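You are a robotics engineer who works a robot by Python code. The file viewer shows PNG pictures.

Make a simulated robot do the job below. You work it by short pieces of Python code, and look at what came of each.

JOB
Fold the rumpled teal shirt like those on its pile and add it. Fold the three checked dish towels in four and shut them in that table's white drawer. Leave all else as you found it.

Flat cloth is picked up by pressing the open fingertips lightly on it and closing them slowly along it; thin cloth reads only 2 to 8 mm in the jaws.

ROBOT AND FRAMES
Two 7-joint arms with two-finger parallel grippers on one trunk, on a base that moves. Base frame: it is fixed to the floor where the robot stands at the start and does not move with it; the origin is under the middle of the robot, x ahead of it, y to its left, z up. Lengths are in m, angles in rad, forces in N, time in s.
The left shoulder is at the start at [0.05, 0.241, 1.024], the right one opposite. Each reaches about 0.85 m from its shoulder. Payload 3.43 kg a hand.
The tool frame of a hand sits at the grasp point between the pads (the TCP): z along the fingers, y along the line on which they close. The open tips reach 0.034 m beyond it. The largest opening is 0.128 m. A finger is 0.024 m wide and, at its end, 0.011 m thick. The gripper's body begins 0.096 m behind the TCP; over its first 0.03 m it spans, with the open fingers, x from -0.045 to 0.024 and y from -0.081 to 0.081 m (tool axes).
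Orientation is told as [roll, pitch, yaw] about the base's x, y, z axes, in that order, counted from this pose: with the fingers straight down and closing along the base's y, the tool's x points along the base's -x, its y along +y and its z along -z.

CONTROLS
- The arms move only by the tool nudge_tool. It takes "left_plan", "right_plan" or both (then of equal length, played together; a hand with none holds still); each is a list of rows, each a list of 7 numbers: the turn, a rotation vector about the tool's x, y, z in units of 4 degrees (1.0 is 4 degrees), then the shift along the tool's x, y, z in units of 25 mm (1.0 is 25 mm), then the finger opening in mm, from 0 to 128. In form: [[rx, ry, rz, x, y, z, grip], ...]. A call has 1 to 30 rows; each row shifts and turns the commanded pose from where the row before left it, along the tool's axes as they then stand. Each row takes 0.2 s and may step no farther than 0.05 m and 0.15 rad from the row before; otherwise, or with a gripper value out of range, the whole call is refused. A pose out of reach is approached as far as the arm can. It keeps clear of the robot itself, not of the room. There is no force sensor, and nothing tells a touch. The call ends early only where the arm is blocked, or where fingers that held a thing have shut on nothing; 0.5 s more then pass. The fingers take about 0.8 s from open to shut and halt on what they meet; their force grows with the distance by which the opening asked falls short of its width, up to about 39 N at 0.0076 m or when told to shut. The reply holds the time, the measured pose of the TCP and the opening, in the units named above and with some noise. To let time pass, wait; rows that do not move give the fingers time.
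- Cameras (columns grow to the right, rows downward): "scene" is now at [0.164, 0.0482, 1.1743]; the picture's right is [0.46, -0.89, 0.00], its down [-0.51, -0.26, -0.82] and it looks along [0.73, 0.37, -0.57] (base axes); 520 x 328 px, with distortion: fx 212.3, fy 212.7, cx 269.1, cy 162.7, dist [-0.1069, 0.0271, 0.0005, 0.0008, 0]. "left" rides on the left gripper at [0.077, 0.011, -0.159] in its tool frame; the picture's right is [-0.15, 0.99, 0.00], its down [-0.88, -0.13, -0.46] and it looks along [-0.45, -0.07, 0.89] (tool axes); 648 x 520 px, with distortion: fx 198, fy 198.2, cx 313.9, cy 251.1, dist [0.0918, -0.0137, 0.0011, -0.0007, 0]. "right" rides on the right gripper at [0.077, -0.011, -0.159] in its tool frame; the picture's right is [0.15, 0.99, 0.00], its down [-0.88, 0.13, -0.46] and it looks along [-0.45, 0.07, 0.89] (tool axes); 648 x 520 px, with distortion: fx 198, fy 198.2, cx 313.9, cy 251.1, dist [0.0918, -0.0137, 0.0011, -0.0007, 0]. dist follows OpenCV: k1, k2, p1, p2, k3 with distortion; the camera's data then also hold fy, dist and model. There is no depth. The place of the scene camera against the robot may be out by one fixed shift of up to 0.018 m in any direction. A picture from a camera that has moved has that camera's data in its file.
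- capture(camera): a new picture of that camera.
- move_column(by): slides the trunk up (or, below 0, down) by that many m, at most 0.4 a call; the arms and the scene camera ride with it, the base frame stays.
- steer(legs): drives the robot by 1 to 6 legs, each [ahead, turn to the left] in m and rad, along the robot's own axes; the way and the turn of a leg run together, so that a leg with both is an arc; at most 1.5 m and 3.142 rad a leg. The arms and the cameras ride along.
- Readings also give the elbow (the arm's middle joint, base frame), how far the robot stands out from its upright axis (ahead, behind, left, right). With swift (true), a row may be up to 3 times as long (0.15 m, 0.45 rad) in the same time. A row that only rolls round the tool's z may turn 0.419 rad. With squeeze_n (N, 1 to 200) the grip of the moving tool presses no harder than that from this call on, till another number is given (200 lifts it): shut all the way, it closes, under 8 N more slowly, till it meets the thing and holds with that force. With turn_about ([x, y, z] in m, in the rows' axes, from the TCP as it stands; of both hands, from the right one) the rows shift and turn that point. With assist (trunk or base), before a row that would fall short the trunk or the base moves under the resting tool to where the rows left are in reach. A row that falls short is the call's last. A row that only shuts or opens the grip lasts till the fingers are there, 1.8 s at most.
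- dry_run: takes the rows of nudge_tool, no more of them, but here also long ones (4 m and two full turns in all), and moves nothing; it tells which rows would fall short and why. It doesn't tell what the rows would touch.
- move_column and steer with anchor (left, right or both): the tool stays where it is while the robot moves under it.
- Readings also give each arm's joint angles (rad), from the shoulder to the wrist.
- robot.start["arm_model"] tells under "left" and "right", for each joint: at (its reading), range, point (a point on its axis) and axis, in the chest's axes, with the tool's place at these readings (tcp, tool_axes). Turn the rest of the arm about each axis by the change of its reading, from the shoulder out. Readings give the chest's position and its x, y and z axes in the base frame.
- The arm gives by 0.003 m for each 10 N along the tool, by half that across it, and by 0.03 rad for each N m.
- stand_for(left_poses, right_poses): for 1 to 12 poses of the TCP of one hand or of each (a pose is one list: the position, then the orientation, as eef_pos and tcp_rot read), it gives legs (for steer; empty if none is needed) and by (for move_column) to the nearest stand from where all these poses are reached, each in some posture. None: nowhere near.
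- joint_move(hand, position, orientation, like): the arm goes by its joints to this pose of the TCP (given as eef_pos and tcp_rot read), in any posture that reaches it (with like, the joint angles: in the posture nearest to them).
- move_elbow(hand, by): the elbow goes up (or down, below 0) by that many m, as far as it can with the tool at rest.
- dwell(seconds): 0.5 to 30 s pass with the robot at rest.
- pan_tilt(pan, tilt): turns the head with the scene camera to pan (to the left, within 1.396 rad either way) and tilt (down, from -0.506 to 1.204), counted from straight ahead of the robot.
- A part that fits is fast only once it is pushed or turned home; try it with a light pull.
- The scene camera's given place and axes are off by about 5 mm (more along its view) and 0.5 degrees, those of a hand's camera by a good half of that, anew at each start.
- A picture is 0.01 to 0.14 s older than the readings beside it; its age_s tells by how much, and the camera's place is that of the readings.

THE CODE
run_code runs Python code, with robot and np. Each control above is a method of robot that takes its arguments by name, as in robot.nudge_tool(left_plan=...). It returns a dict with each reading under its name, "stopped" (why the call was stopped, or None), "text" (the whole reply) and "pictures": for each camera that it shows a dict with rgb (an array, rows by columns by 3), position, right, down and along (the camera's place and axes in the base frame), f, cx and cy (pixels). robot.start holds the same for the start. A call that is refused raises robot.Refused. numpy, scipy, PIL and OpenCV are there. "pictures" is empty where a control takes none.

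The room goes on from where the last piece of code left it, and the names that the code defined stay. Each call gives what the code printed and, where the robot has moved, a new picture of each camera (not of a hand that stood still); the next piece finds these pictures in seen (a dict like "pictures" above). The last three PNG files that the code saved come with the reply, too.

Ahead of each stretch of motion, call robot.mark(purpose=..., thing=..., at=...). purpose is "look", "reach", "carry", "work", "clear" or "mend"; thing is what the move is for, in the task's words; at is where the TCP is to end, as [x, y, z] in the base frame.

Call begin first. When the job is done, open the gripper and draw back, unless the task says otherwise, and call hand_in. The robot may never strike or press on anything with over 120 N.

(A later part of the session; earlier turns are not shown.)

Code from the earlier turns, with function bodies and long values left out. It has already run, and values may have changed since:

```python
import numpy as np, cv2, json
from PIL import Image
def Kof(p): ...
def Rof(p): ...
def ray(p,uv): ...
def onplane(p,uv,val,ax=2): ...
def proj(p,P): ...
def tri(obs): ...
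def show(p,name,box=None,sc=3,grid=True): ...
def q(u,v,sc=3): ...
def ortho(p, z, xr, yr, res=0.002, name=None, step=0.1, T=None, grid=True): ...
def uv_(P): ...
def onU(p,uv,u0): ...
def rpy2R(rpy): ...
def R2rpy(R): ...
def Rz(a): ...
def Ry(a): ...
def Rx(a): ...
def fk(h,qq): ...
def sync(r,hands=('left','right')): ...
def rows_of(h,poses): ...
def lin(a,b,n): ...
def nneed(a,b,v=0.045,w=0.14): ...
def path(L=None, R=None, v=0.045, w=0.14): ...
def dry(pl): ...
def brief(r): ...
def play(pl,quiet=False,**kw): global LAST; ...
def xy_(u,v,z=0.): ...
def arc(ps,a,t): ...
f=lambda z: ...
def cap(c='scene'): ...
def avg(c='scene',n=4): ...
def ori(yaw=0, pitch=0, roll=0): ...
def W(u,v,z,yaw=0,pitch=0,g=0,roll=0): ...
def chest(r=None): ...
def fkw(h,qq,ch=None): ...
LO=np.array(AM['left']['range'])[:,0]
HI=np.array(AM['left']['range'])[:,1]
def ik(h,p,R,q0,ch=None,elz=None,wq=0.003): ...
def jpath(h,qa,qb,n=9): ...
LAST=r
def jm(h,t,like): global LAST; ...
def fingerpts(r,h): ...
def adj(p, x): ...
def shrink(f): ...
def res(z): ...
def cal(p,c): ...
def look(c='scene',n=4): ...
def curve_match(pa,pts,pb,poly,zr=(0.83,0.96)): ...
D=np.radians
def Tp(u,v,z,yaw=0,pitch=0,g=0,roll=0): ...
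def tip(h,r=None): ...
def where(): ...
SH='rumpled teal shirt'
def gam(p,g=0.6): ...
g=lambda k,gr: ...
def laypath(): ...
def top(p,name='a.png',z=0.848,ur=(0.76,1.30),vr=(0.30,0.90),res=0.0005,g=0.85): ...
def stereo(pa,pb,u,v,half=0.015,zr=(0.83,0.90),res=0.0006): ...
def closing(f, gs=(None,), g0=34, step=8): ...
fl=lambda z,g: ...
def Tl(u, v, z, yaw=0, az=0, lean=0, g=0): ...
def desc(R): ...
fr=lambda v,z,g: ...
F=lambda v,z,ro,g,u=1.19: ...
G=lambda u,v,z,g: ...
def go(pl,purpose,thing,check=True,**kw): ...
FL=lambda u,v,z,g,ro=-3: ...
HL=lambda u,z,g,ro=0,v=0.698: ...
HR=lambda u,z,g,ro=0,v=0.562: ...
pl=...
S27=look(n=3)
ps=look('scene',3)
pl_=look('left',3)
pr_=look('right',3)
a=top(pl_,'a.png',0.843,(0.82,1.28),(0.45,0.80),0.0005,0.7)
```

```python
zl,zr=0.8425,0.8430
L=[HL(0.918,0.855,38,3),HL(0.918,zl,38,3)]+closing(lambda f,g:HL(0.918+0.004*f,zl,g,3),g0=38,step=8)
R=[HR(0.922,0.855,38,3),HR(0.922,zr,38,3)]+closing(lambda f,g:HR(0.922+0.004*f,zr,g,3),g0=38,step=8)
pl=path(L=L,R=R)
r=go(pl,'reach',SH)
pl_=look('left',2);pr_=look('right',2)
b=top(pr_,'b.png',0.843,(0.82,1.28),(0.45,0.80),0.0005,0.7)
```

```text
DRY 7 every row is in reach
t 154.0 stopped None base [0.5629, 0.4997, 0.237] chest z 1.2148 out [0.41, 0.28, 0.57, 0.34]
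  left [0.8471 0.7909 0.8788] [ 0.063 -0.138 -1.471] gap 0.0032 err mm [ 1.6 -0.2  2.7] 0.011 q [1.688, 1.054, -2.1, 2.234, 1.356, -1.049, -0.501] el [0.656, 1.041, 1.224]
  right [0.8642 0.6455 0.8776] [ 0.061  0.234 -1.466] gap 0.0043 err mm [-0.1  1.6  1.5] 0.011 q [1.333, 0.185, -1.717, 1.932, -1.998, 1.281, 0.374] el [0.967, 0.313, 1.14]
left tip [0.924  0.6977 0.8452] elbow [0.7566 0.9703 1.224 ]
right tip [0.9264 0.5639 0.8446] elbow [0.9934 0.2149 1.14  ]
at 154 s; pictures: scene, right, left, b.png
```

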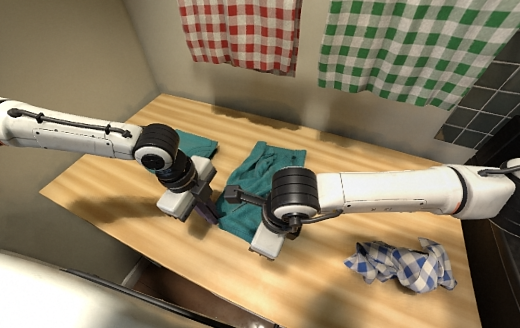

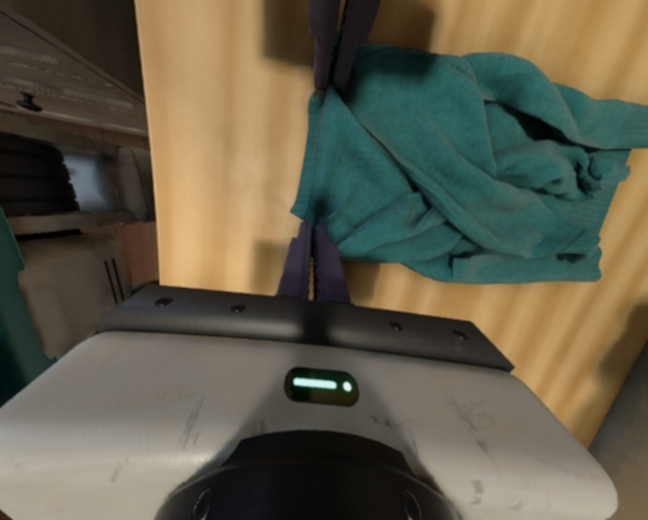

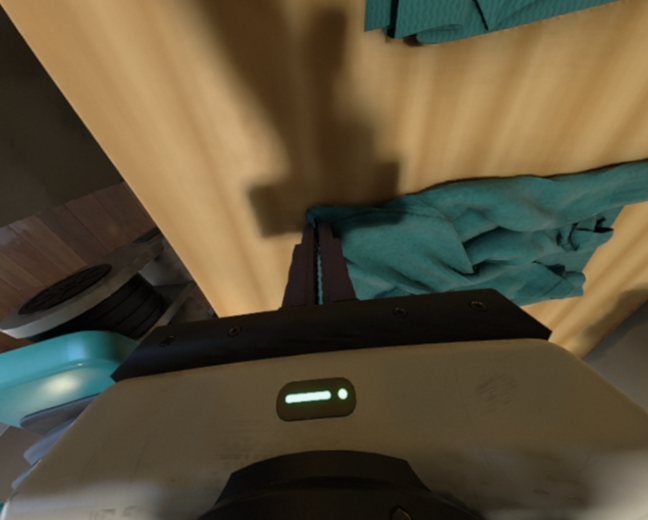

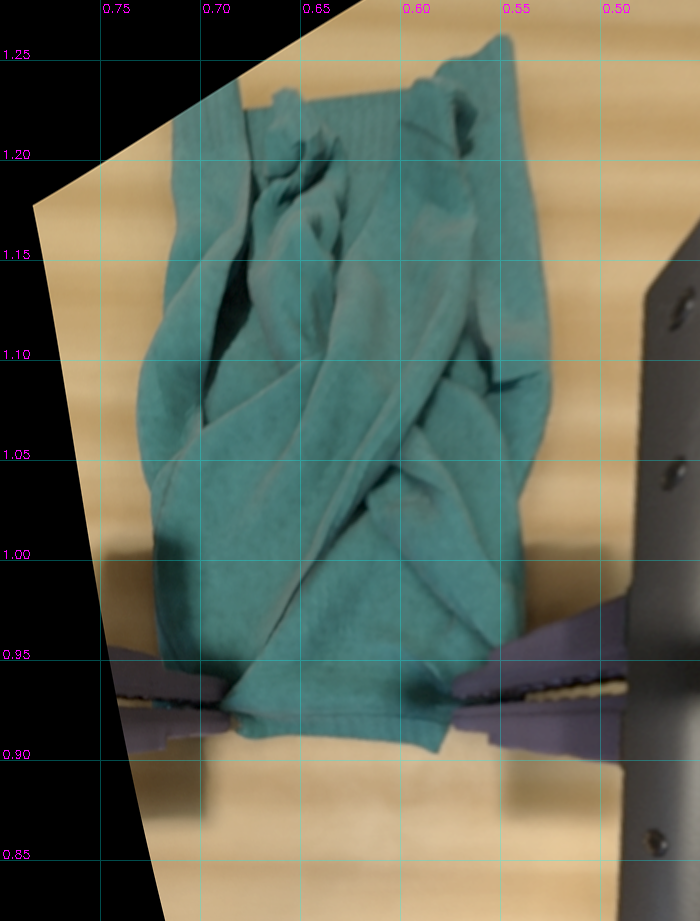

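```python
arcp=[(0.930,0.868,3),(0.955,0.905,4),(1.0,0.945,6),(1.06,0.965,9),(1.12,0.95,13),(1.162,0.915,15),(1.186,0.882,15)]
L=[HL(u-0.003,z,0,ro,0.699) for u,z,ro in arcp]
R=[HR(u+0.003*(1+k/4),z,0,ro,0.559) for k,(u,z,ro) in enumerate(arcp)]
pl=path(L=L,R=R,v=0.033)
r=go(pl,'work',SH)
pl_=look('left',2);pr_=look('right',2)
a=top(pl_,'a.png',0.86,(0.92,1.34),(0.45,0.80),0.0005,0.7)
b=top(pr_,'b.png',0.86,(0.92,1.34),(0.45,0.80),0.0005,0.7)
```

```text
DRY 13 every row is in reach
t 157.3 stopped None base [0.5629, 0.4997, 0.237] chest z 1.2134 out [0.64, 0.28, 0.47, 0.33]
  left [1.0995 0.8166 0.9159] [ 0.265 -0.138 -1.47 ] gap 0.0032 err mm [ 1.4 -0.7  1.4] 0.004 q [1.644, 0.604, -1.925, 1.384, 1.642, -0.983, -0.916] el [0.774, 0.966, 1.226]
  right [1.124  0.6681 0.9142] [ 0.269  0.23  -1.473] gap 0.0041 err mm [0.3 1.  0.2] 0.009 q [1.422, 0.141, -1.599, 1.204, -1.876, 1.171, -0.283] el [0.971, 0.327, 1.167]
left tip [1.1844 0.6982 0.8834] elbow [0.8666 0.8839 1.226 ]
right tip [1.1941 0.56   0.8823] elbow [0.9988 0.2284 1.167 ]
at 159 s; pictures: scene, right, left, a.png, b.png
```

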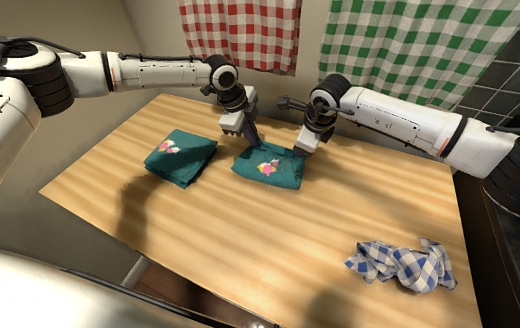

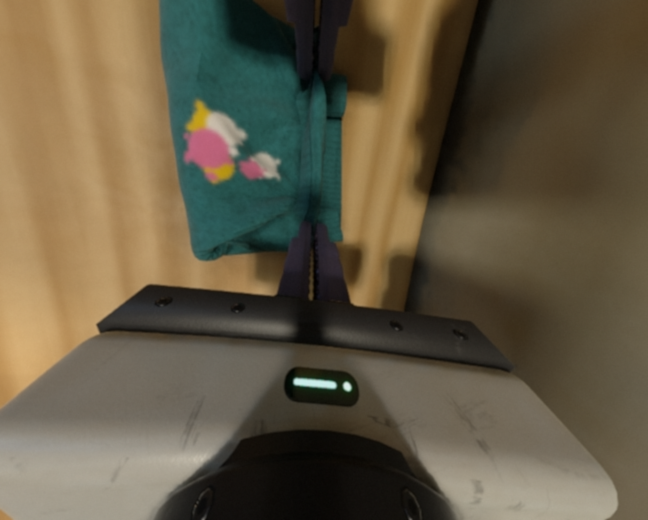

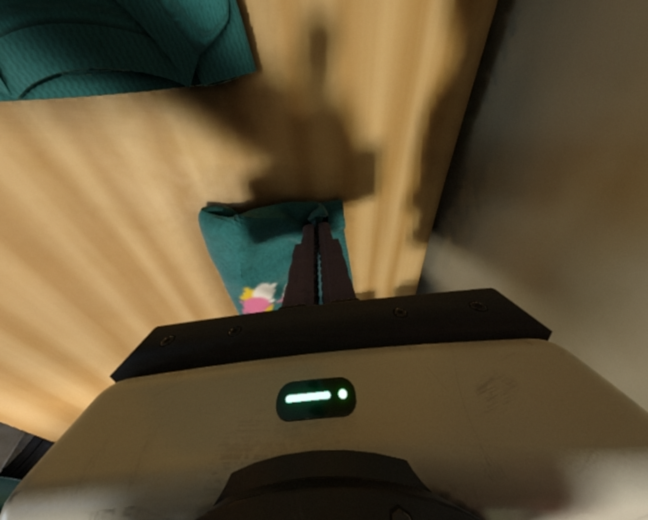

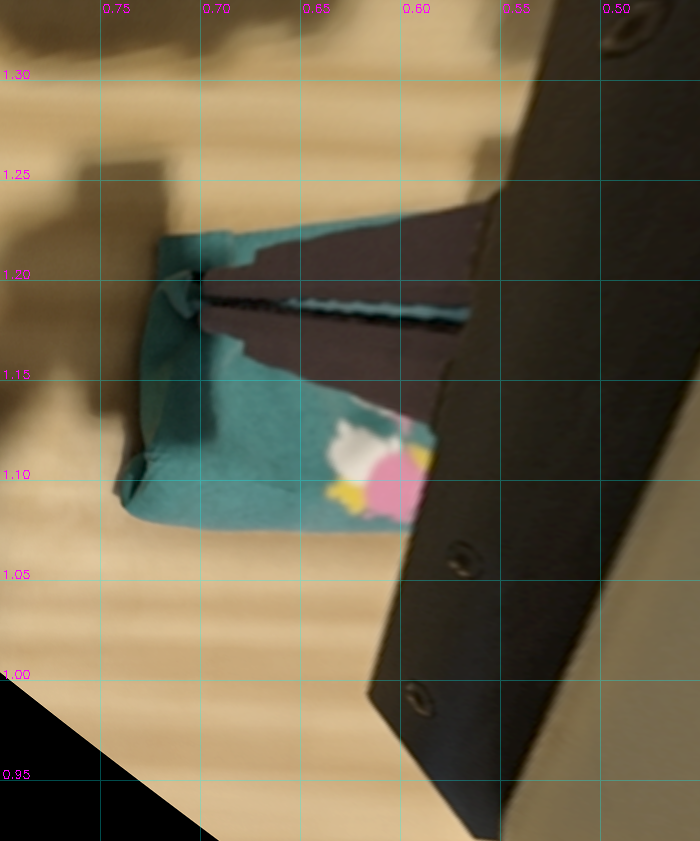

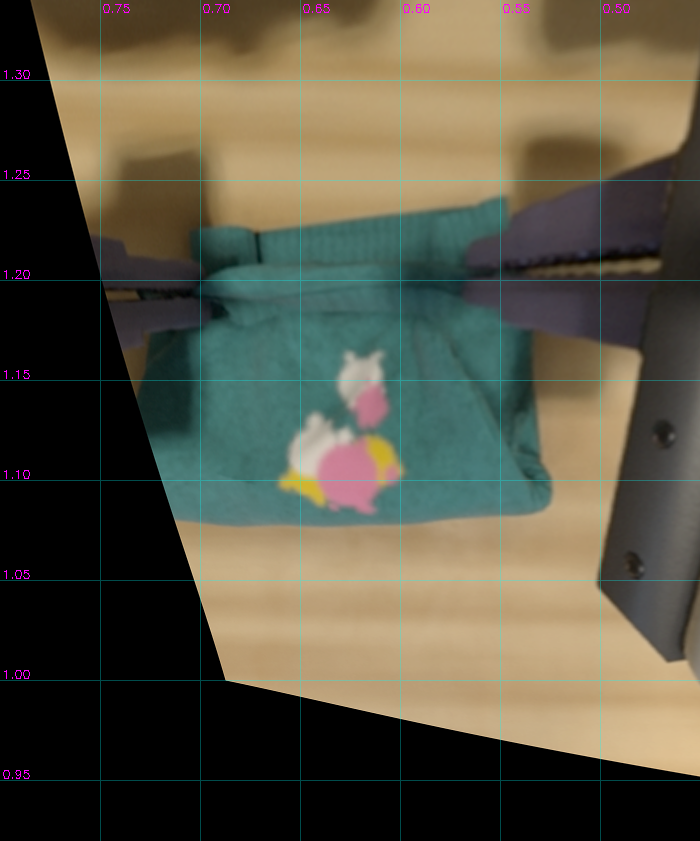

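```python
ps=look('scene',4)
show(gam(ps,0.7),'s.png',(130,110,330,210),6)
show(gam(pr_,0.6),'b.png',(160,0,380,280),4)
show(gam(pl_,0.6),'a.png',(180,170,380,320),5)
```

```text
at 164 s; pictures: s.png, b.png, a.png
```

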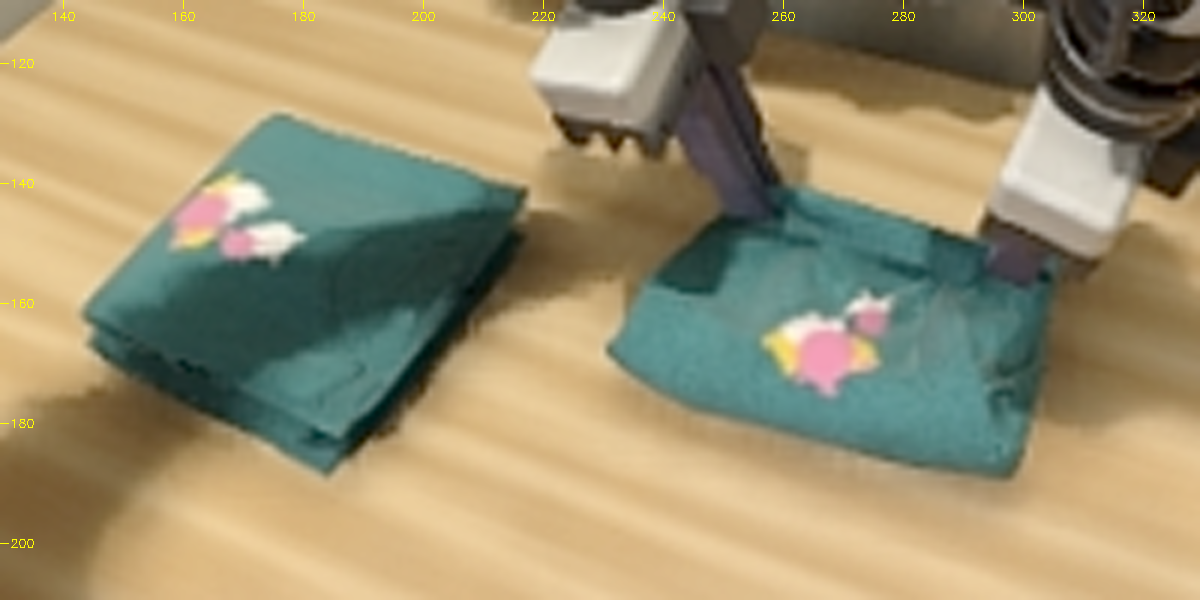

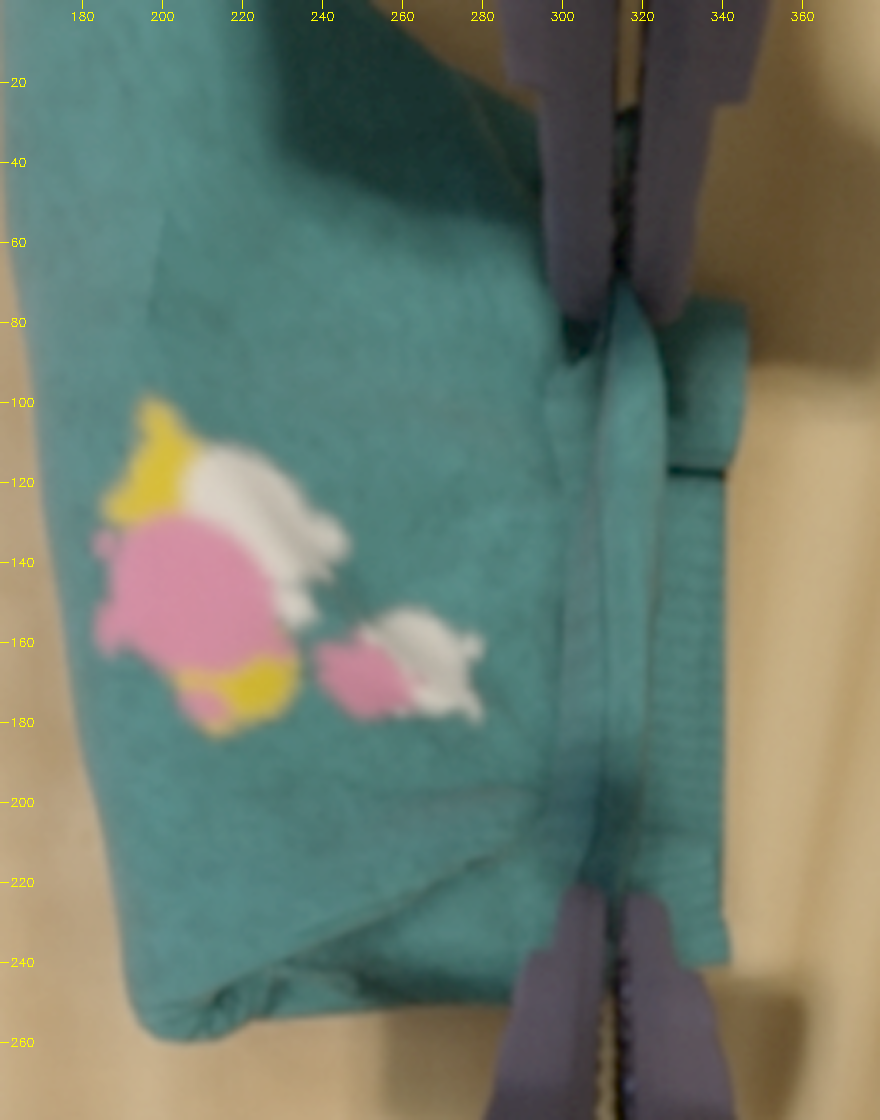

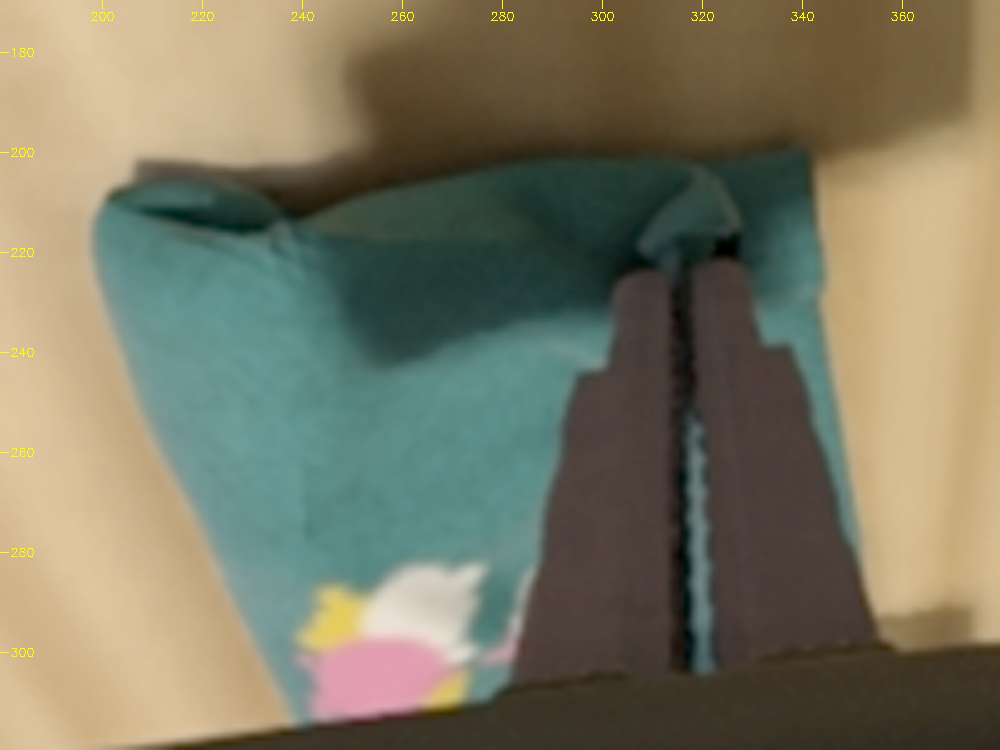

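```python
L=[HL(1.190,0.867,0,15,0.700),HL(1.204,0.864,28,15,0.700),HL(1.204,0.864,28,15,0.700)]
R=[HR(1.199,0.867,0,15,0.557),HR(1.213,0.864,28,15,0.557),HR(1.213,0.864,28,15,0.557)]
pl=path(L=L,R=R,v=0.033)
r=go(pl,'work',SH)
pr_=look('right',2);ps=look('scene',3)
show(gam(pr_,0.6),'b.png',(160,0,380,280),4)
show(gam(ps,0.7),'s.png',(130,110,330,210),6)
```

```text
DRY 3 every row is in reach
t 168.0 stopped None base [0.5629, 0.4997, 0.237] chest z 1.2134 out [0.66, 0.28, 0.46, 0.32]
  left [1.1195 0.8199 0.8983] [ 0.264 -0.14  -1.47 ] gap 0.0281 err mm [ 0.6 -0.5  1.8] 0.002 q [1.587, 0.543, -1.902, 1.25, 1.662, -0.972, -0.99] el [0.788, 0.952, 1.211]
  right [1.144  0.6678 0.8965] [ 0.269  0.23  -1.473] gap 0.0281 err mm [0.7 0.7 0.5] 0.009 q [1.393, 0.108, -1.6, 1.086, -1.866, 1.131, -0.367] el [0.967, 0.337, 1.158]
left tip [1.2046 0.6995 0.8658] elbow [0.8791 0.8686 1.211 ]
right tip [1.214  0.5577 0.8646] elbow [0.9958 0.2388 1.158 ]
at 171 s; pictures: scene, right, left, b.png, s.png
```

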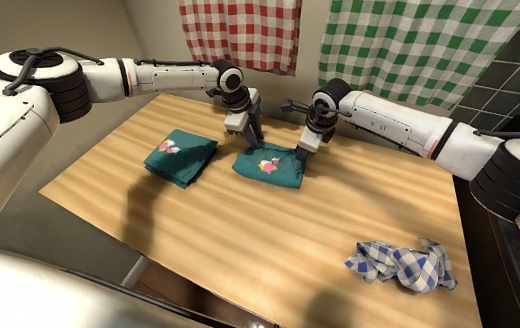

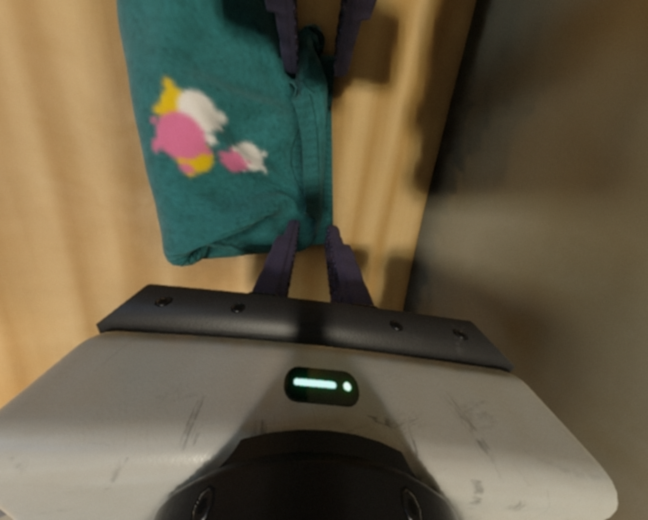

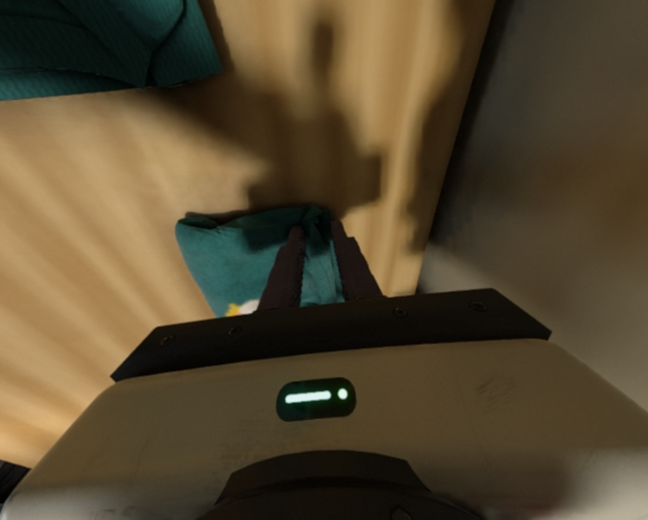

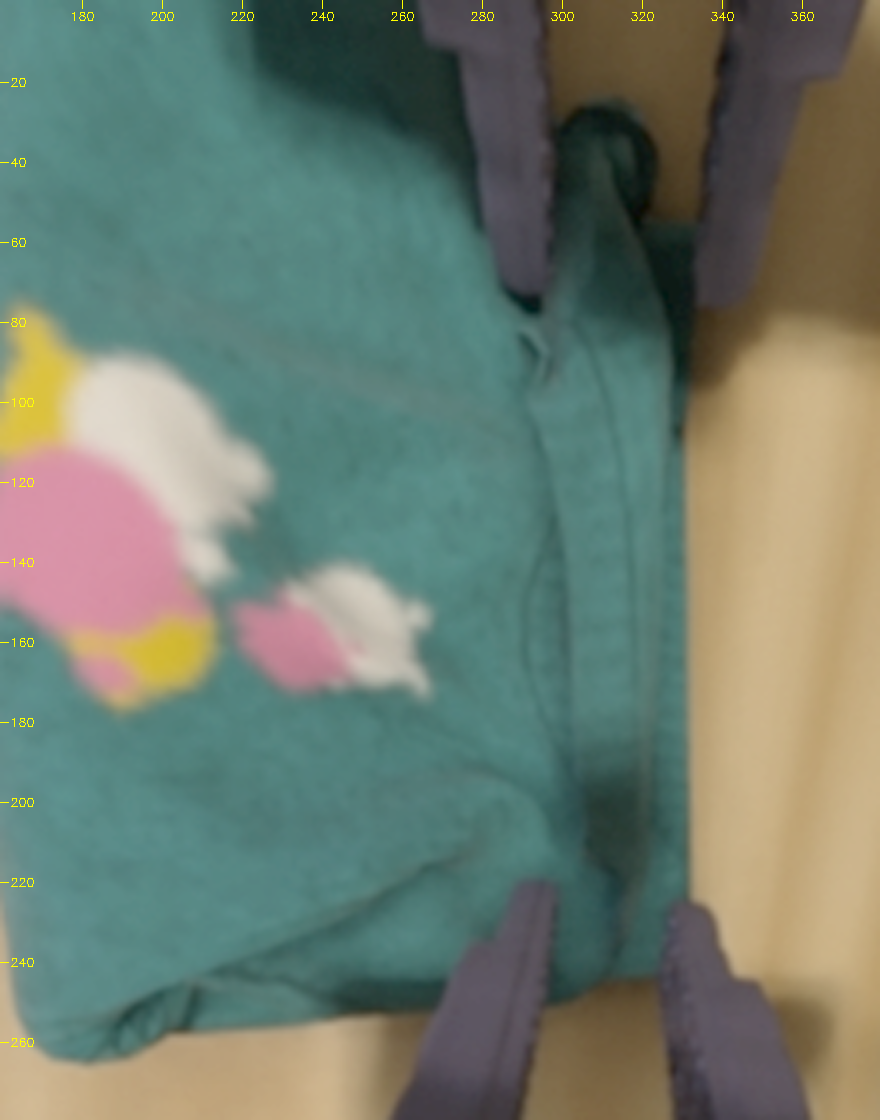

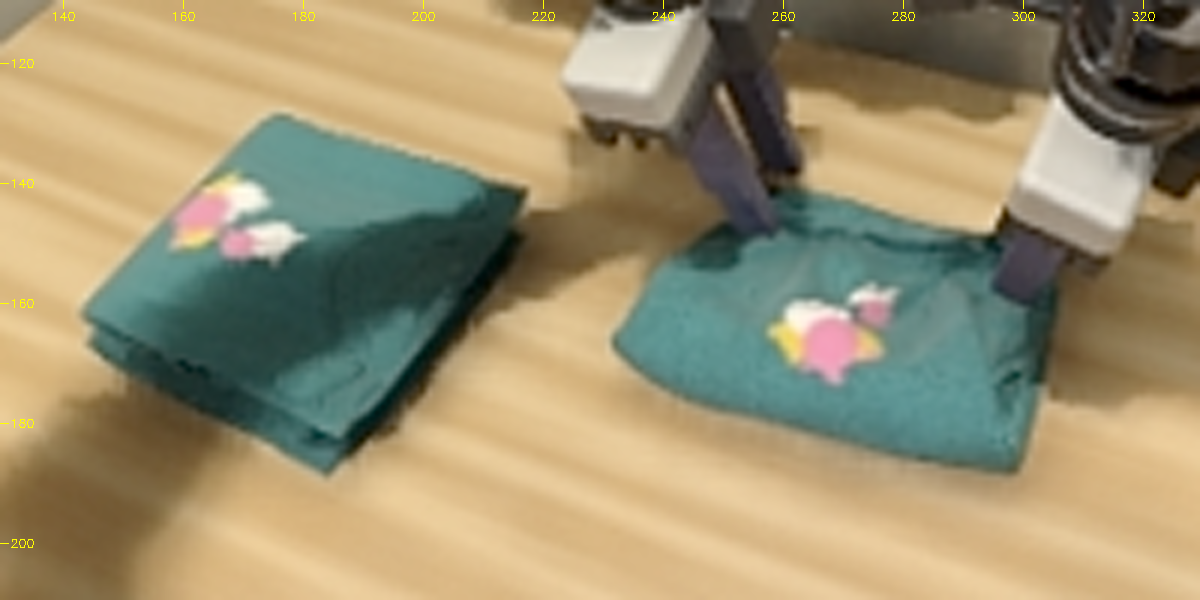

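```python
L=[HL(1.220,0.864,28,17,0.695),HL(1.238,0.864,28,19,0.693),HL(1.242,0.885,28,19,0.695)]
R=[HR(1.229,0.863,28,17,0.563),HR(1.247,0.863,28,19,0.565),HR(1.251,0.885,28,19,0.563)]
pl=path(L=L,R=R,v=0.02)
r=go(pl,'work',SH)
pr_=look('right',2);ps=look('scene',3)
show(gam(pr_,0.6),'b.png',(130,20,350,300),4)
show(gam(ps,0.7),'s.png',(130,110,330,210),6)
a=top(pr_,'a.png',0.855,(1.0,1.30),(0.48,0.78),0.0004,0.7)
```

```text
DRY 4 every row is in reach
t 171.7 stopped None base [0.5629, 0.4997, 0.237] chest z 1.2147 out [0.69, 0.28, 0.44, 0.3]
  left [1.1558 0.8185 0.9187] [ 0.332 -0.138 -1.47 ] gap 0.0281 err mm [ 0.8 -0.4  1.9] 0.002 q [1.593, 0.476, -1.881, 1.134, 1.669, -0.953, -1.026] el [0.801, 0.936, 1.215]
  right [1.1786 0.6778 0.9171] [ 0.335  0.227 -1.475] gap 0.0281 err mm [0.3 1.  0.8] 0.006 q [1.422, 0.042, -1.59, 0.937, -1.874, 1.108, -0.431] el [0.964, 0.358, 1.169]
left tip [1.2428 0.6946 0.8869] elbow [0.8904 0.8514 1.215 ]
right tip [1.2516 0.5639 0.8858] elbow [0.9949 0.26   1.169 ]
at 172 s; pictures: scene, right, left, b.png, s.png, a.png
```

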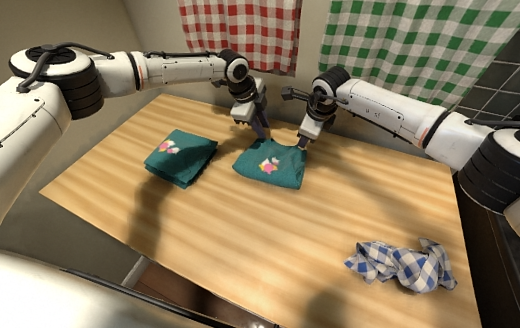

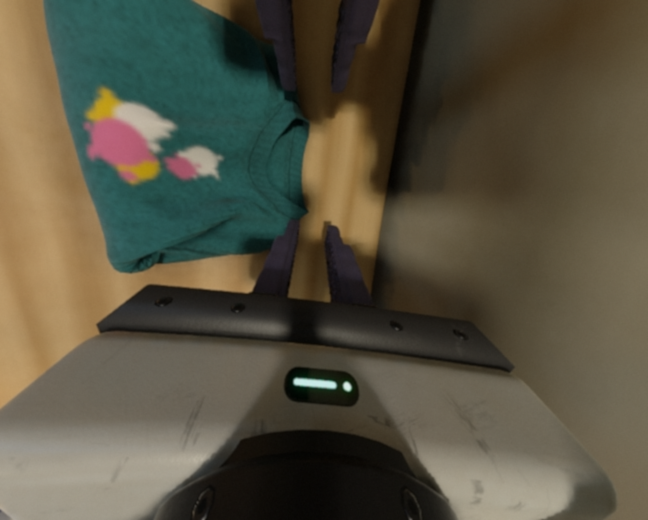

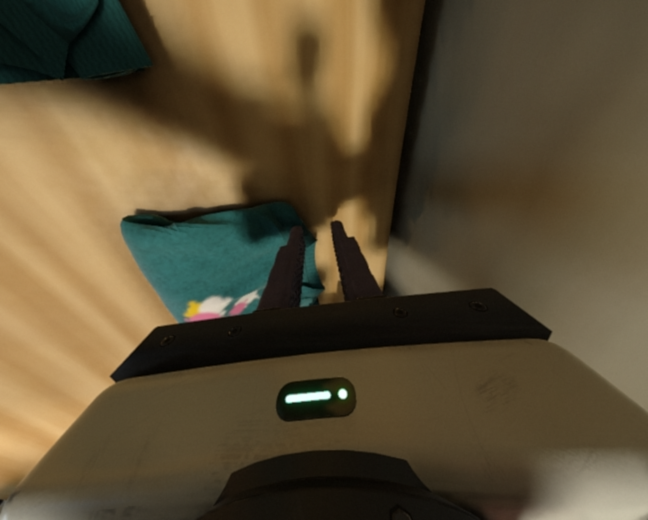

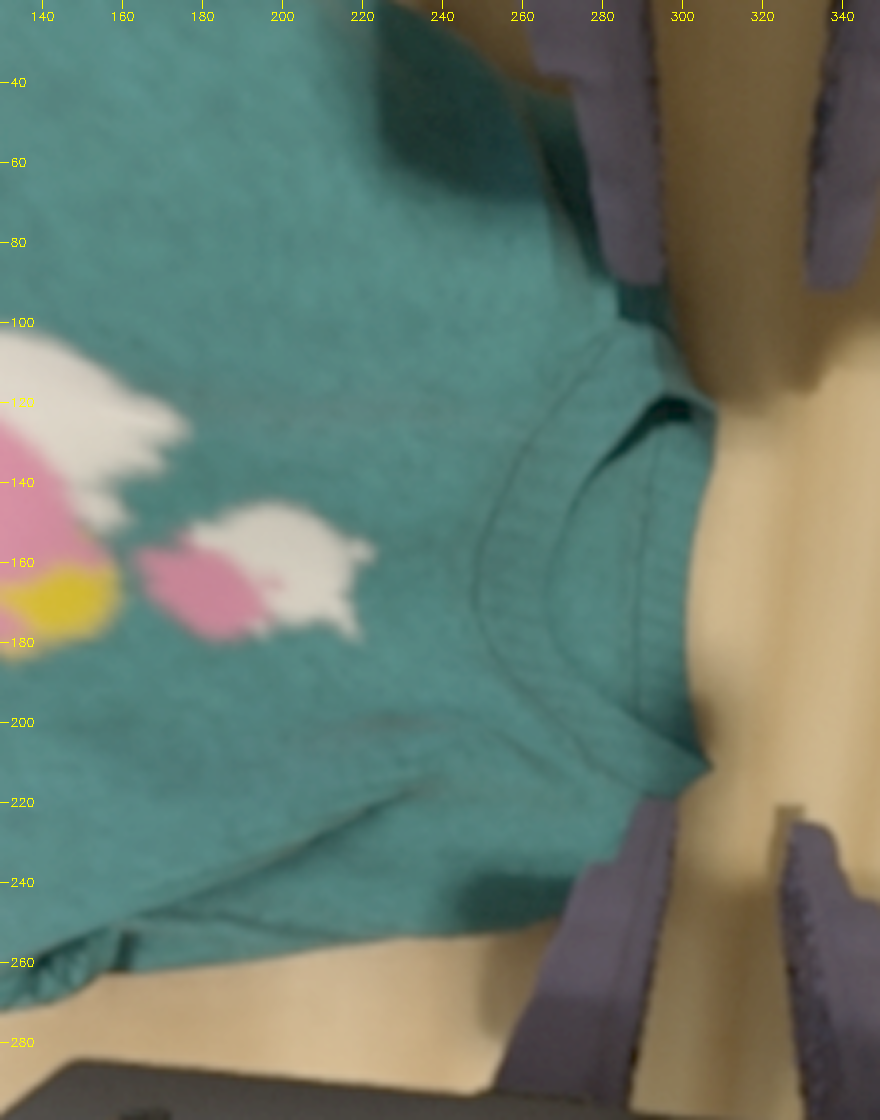

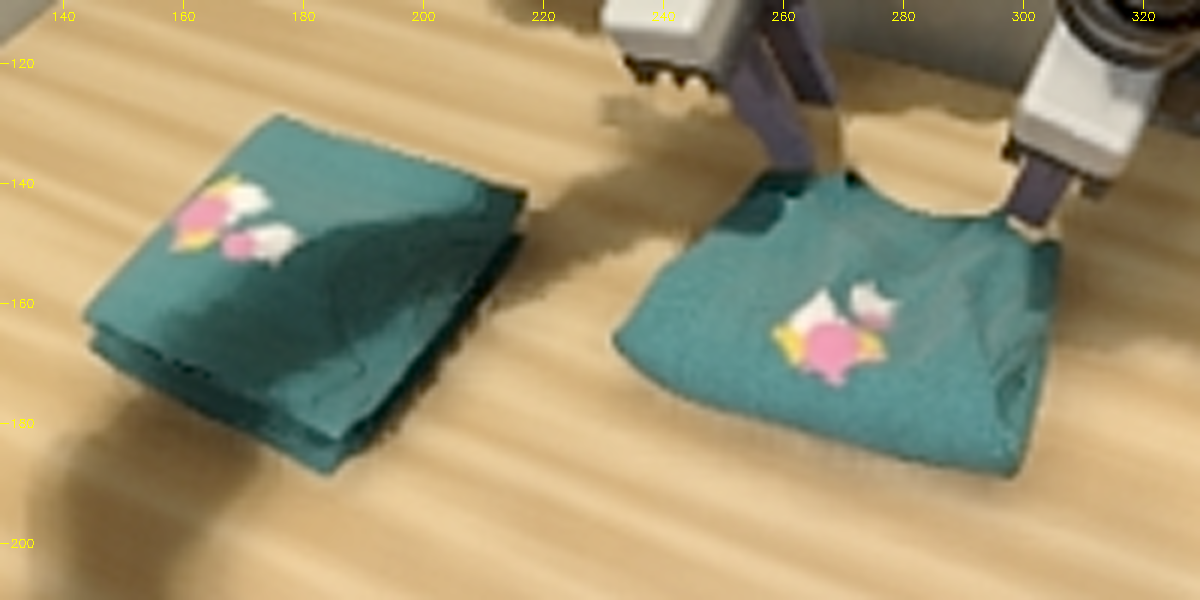

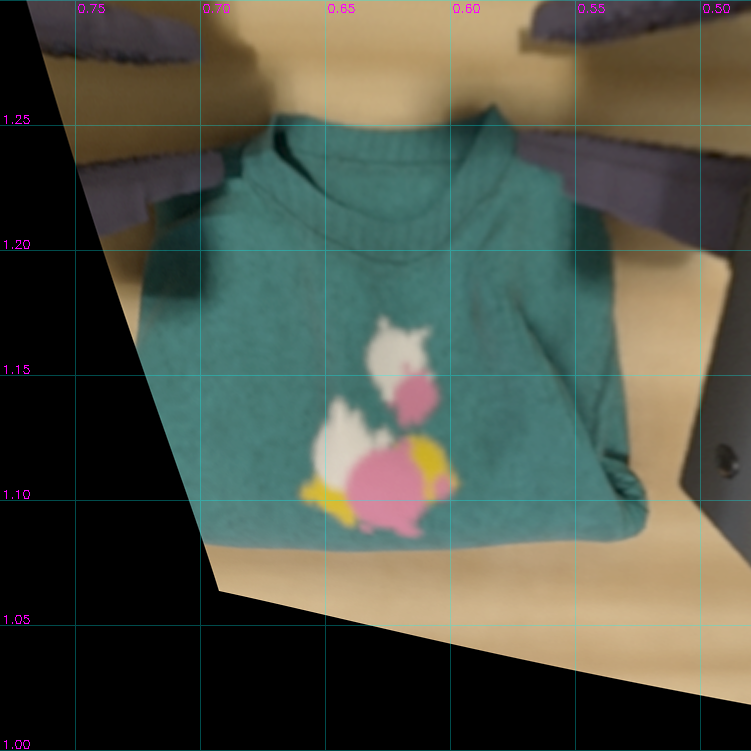

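```python
pl_=look('left',3);pr_=look('right',3);ps=look('scene',4)
def pinkc(p,box):
    im=p['rgb'].astype(float);x0,y0,x1,y1=box
    s=im[y0:y1,x0:x1];m=(s[...,0]>s[...,1]*1.35)&(s[...,2]>s[...,1]*0.95)&(s[...,0]>90)
    n,l,st,c=cv2.connectedComponentsWithStats(m.astype(np.uint8))
    o=np.argsort(-st[1:,4])[:2]+1
    return [c[i]+[x0,y0] for i in o],st[o,4]
a,sa=pinkc(pr_,(60,80,240,200));b,sb=pinkc(ps,(250,145,290,180));print(a,sa,b,sb)
for i in range(2):
    X,e=tri([(pr_,a[i]),(ps,b[i])]);print(uv_(X),e)
top(ps,'t.png',0.885,(0.90,1.30),(0.48,1.10),0.0006,0.7)
qL=np.array(LAST['left_joint angles'])
for name,t in [('grasp',Tp(1.11,0.63,0.85,-90,-15,0,35)),('lift',Tp(1.07,0.75,1.05,-140,-15,0,25)),('touch',Tp(1.07,0.83,1.03,-180,-15,0,20)),('end',Tp(1.07,0.975,0.90,-180,-15,0,30)),('end2',Tp(1.07,0.975,0.90,-180,-20,0,35)),('end3',Tp(1.07,0.975,0.90,-180,-10,0,25)),('rel',Tp(1.07,1.02,0.90,-180,-20,0,22))]:
    q,e=ik('left',t[0],t[1],qL);qL=q
    P,RR,pts,_=fkw('left',q);print(name,desc(t[1]),q.round(2),round(e,4),'wrist',uv_(pts[5])[0].round(3),'elbow',uv_(pts[3])[0].round(3))
print(LO,HI)
```

```text
[array([117.2419, 142.5069]), array([181.0085, 166.9151])] [2166  471] [array([268.2667, 167.6333]), array([274.5, 163. ])] [60  2]
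[[1.1101 0.6241 0.8752]] [array([-0.6, -1.3]), array([0.2, 0.1])]
[[1.142  0.6159 0.8642]] [array([-1.1, -2.8]), array([0.7, 0.1])]
grasp [-94.8  20.3  37.7] [ 1.48  0.45 -1.98  1.93  0.66 -1.39 -0.05] 0.0001 wrist [0.955 0.573 1.064] elbow [0.893 0.843 1.18 ]
lift [-143.3  -21.    28.9] [ 1.76  1.19 -1.54  2.06  1.54 -1.25 -1.73] 0.0002 wrist [0.948 0.797 1.286] elbow [0.718 0.984 1.24 ]
touch [177.3 -54.6  24.8] [ 1.64  1.21 -1.47  1.62  1.87 -1.39 -2.91] 0.0001 wrist [1.004 0.922 1.275] elbow [0.715 0.986 1.226]
end [176.  -65.9  33.2] [ 0.74  1.18 -0.62  1.44  1.57 -1.39 -2.98] 0.0977 wrist [0.984 1.012 1.158] elbow [0.686 0.981 1.13 ]
end2 [173.6 -64.   39.7] [ 0.56  1.17 -0.41  1.48  1.57 -1.36 -2.98] 0.1155 wrist [0.967 1.015 1.152] elbow [0.671 0.979 1.115]
end3 [177.8 -69.6  26.8] [ 0.93  1.17 -0.84  1.38  1.57 -1.43 -2.98] 0.082 wrist [1.002 1.006 1.163] elbow [0.703 0.981 1.144]
rel [176.1 -49.8  29.4] [ 0.99  1.33 -1.06  1.5   1.57 -1.13 -2.98] 0.0972 wrist [0.965 1.013 1.153] elbow [0.666 0.994 1.174]
[-1.1519 -0.4014 -2.5656  0.0349 -2.8623 -2.0071 -3.002 ] [2.9671 2.5656 2.5656 2.5133 2.8623 2.0071 3.002 ]
at 172 s; pictures: t.png
```

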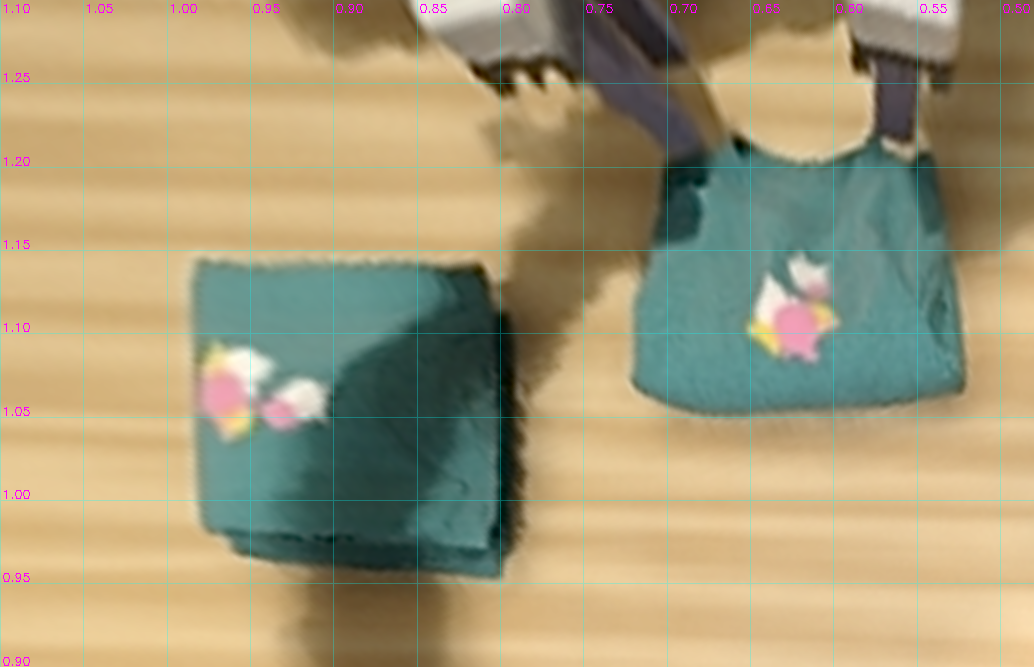

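```python
q00=np.array(LAST['left_joint angles'])
def chain(h,seq,q0,ch=None):
    q=np.array(q0,float)
    for name,t in seq:
        q,e=ik(h,t[0],t[1],q,ch)
        P,RR,pts,_=fkw(h,q,ch);print('%-6s'%name,desc(t[1]),q.round(2),round(e,4),'wrist',uv_(pts[5])[0].round(3),'elbow',uv_(pts[3])[0].round(3),'d',np.linalg.norm(pts[5]-pts[1]).round(3))
    return q
for pit,ro in [(0,35),(0,25),(-10,35),(10,30)]:
    print(pit,ro)
    chain('left',[('a',Tp(1.15,0.68,0.95,-30,0,0,0)),('b',Tp(1.10,0.65,0.95,30,0,0,-10)),('grasp',Tp(1.11,0.63,0.85,90,pit,0,-ro)),('lift',Tp(1.07,0.75,1.05,45,pit,0,-20)),('touch',Tp(1.07,0.83,1.03,0,pit,0,-15)),('end',Tp(1.07,0.975,0.90,0,pit,0,-ro+10)),('end',Tp(1.07,0.975,0.90,0,15,0,-ro))],q00)
```

```text
0 35
code55:8: RuntimeWarning: invalid value encountered in arccos
  Rr=Rz(-TH)@R;z=Rr[:,2];lean=np.degrees(np.arccos(-z[2]));az=np.degrees(np.arctan2(z[1],z[0]))
a      [nan  0. nan] [ 1.81  0.4  -1.98  1.21  1.89 -1.36  0.07] 0.0001 wrist [1.15 0.68 1.22] elbow [0.895 0.83  1.276] d 0.524
b      [ 30. -60.  10.] [ 1.93  0.58 -2.08  1.61  1.92 -1.1   1.28] 0.0001 wrist [1.077 0.691 1.216] elbow [0.857 0.878 1.3  ] d 0.451
grasp  [90.  0. 35.] [ 1.28  0.68 -1.73  2.    0.6  -1.21  2.98] 0.0002 wrist [0.955 0.63  1.071] elbow [0.841 0.9   1.14 ] d 0.364
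lift   [ 45. -45.  20.] [ 1.52  1.04 -1.22  1.81  1.67 -1.53  1.42] 0.0001 wrist [1.005 0.815 1.304] elbow [0.762 0.968 1.213] d 0.409
touch  [ -0. -90.  15.] [ 1.51  0.95 -1.23  1.37  1.73 -1.78  0.32] 0.0001 wrist [1.07  0.9   1.291] elbow [0.786 0.955 1.21 ] d 0.498
end    [ -0. -90.  25.] [ 1.34  0.82 -1.24  0.48  1.74 -1.71 -0.48] 0.0003 wrist [1.07  1.089 1.145] elbow [0.816 0.93  1.169] d 0.602
end    [ -4.8 -69.7  37.7] [ 1.17  0.96 -1.08  0.58  1.96 -1.61 -0.66] 0.0 wrist [1.013 1.13  1.114] elbow [0.771 0.955 1.149] d 0.596
0 25
a      [nan  0. nan] [ 1.81  0.4  -1.98  1.21  1.89 -1.36  0.07] 0.0001 wrist [1.15 0.68 1.22] elbow [0.895 0.83  1.276] d 0.524
b      [ 30. -60.  10.] [ 1.93  0.58 -2.08  1.61  1.92 -1.1   1.28] 0.0001 wrist [1.077 0.691 1.216] elbow [0.857 0.878 1.3  ] d 0.451
grasp  [90.  0. 25.] [ 1.53  0.6  -1.92  1.87  0.97 -1.1   2.92] 0.0002 wrist [0.996 0.63  1.095] elbow [0.868 0.882 1.198] d 0.393
lift   [ 45. -45.  20.] [ 1.74  1.06 -1.51  1.81  1.76 -1.42  1.41] 0.0001 wrist [1.005 0.815 1.304] elbow [0.754 0.97  1.245] d 0.409
touch  [ -0. -90.  15.] [ 1.68  0.98 -1.49  1.37  1.85 -1.68  0.3 ] 0.0001 wrist [1.07  0.9   1.291] elbow [0.78  0.957 1.237] d 0.498
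end    [ -0. -90.  15.] [ 1.45  0.96 -1.54  0.85  1.82 -1.53 -0.26] 0.0001 wrist [1.07  1.045 1.161] elbow [0.785 0.954 1.191] d 0.572
end    [ -3.3 -61.   28.9] [ 1.31  1.14 -1.44  0.97  2.05 -1.35 -0.46] 0.0 wrist [1.007 1.089 1.136] elbow [0.73  0.979 1.18 ] d 0.558
-10 35
a      [nan  0. nan] [ 1.81  0.4  -1.98  1.21  1.89 -1.36  0.07] 0.0001 wrist [1.15 0.68 1.22] elbow [0.895 0.83  1.276] d 0.524
b      [ 30. -60.  10.] [ 1.93  0.58 -2.08  1.61  1.92 -1.1   1.28] 0.0001 wrist [1.077 0.691 1.216] elbow [0.857 0.878 1.3  ] d 0.451
grasp  [ 93.2 -13.9  36.2] [ 1.25  0.8  -1.69  2.01  0.64 -1.    2.98] 0.0002 wrist [0.955 0.668 1.068] elbow [0.814 0.924 1.139] d 0.361
lift   [ 46.8 -70.5  22.3] [ 1.47  0.99 -1.16  1.63  1.79 -1.61  1.35] 0.0001 wrist [1.036 0.846 1.3  ] elbow [0.775 0.961 1.203] d 0.447
touch  [   1.3 -122.9   18. ] [ 1.54  0.8  -1.25  1.12  1.72 -1.94  0.28] 0.0001 wrist [1.115 0.9   1.287] elbow [0.825 0.927 1.213] d 0.538
end    [   2.2 -110.4   26.8] [ 1.42  0.62 -1.32  0.14  1.65 -1.81 -0.56] 0.0173 wrist [1.094 1.075 1.146] elbow [0.863 0.886 1.18 ] d 0.611
end    [ -4.8 -69.7  37.7] [ 1.17  0.96 -1.09  0.58  1.96 -1.61 -0.66] 0.0001 wrist [1.013 1.13  1.114] elbow [0.771 0.955 1.149] d 0.596
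10 30
a      [nan  0. nan] [ 1.81  0.4  -1.98  1.21  1.89 -1.36  0.07] 0.0001 wrist [1.15 0.68 1.22] elbow [0.895 0.83  1.276] d 0.524
b      [ 30. -60.  10.] [ 1.93  0.58 -2.08  1.61  1.92 -1.1   1.28] 0.0001 wrist [1.077 0.691 1.216] elbow [0.857 0.878 1.3  ] d 0.451
grasp  [87.3 16.7 31.5] [ 1.44  0.51 -1.86  1.9   0.77 -1.33  2.98] 0.0002 wrist [0.975 0.589 1.08 ] elbow [0.881 0.86  1.172] d 0.387
lift   [ 43.2 -19.5  22.3] [ 1.71  1.09 -1.45  1.97  1.57 -1.41  1.52] 0.0001 wrist [0.973 0.784 1.3  ] elbow [0.748 0.973 1.239] d 0.37
touch  [ -1.3 -57.1  18. ] [ 1.61  1.12 -1.4   1.58  1.78 -1.53  0.33] 0.0001 wrist [1.025 0.9   1.287] elbow [0.741 0.977 1.225] d 0.457
end    [ -1.8 -64.5  22.3] [ 1.34  1.1  -1.41  1.    1.9  -1.4  -0.33] 0.0001 wrist [1.026 1.067 1.15 ] elbow [0.742 0.975 1.181] d 0.555
end    [ -4.  -65.9  33.2] [ 1.25  1.08 -1.34  0.81  2.08 -1.46 -0.56] 0.0 wrist [1.009 1.11  1.126] elbow [0.746 0.971 1.168] d 0.577
at 172 s; pictures: none, as the robot has not moved
```

```python
def FG(ul,zl,g,th=40,v=0.630,yaw=82,gc=None):
    gg=(g if gc is None else gc)/1000
    return Tl(ul+gg/2*np.cos(D(th)),v,zl+gg/2*np.sin(D(th)),yaw,0,th,g)
L=[Tl(1.20,0.695,0.925,-84,-10,19,34),Tl(1.13,0.69,0.95,-40,0,18,46),Tl(1.09,0.665,0.95,15,0,22,58),Tl(1.08,0.64,0.92,60,0,33,64),FG(1.060,0.866,64)]
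R=[Tl(1.21,0.54,0.925,-88,30,20,32),Tl(1.13,0.43,0.97,-82,30,14,36),Tl(1.06,0.33,1.0,-74,30,8,40),Tl(1.02,0.28,1.0,-68,30,5,40),Tl(1.01,0.27,1.0,-65,30,4,40)]
pl=path(L=L,R=R,w=0.145)
r=go(pl,'reach',SH)
pl_=look('left',3);pr_=look('right',3);ps=look('scene',3)
top(pl_,'a.png',0.855,(1.0,1.30),(0.48,1.05),0.0005,0.7)
show(gam(ps,0.7),'s.png',(130,110,330,230),6)
```

```text
DRY 24 every row is in reach
t 177.5 stopped None base [0.5629, 0.4997, 0.237] chest z 1.2142 out [0.53, 0.28, 0.5, 0.56]
  left [0.995  0.7323 0.9141] [-0.7   -0.086  1.566] gap 0.065 err mm [ 0.5 -0.6  1.5] 0.008 q [1.353, 0.74, -1.784, 2.194, 0.504, -1.29, 2.978] el [0.737, 0.992, 1.158]
  right [0.9758 0.369  1.033 ] [ 0.075  0.005 -1.033] gap 0.0409 err mm [-0.3  0.9 -0.9] 0.006 q [1.691, 1.047, -1.508, 2.211, -1.477, 1.616, -0.702] el [0.894, 0.068, 1.236]
left tip [1.0852 0.6292 0.8882] elbow [0.8324 0.9135 1.158 ]
right tip [1.01   0.271  0.9991] elbow [ 0.8963 -0.0216  1.236 ]
at 177 s; pictures: scene, right, left, a.png, s.png
```

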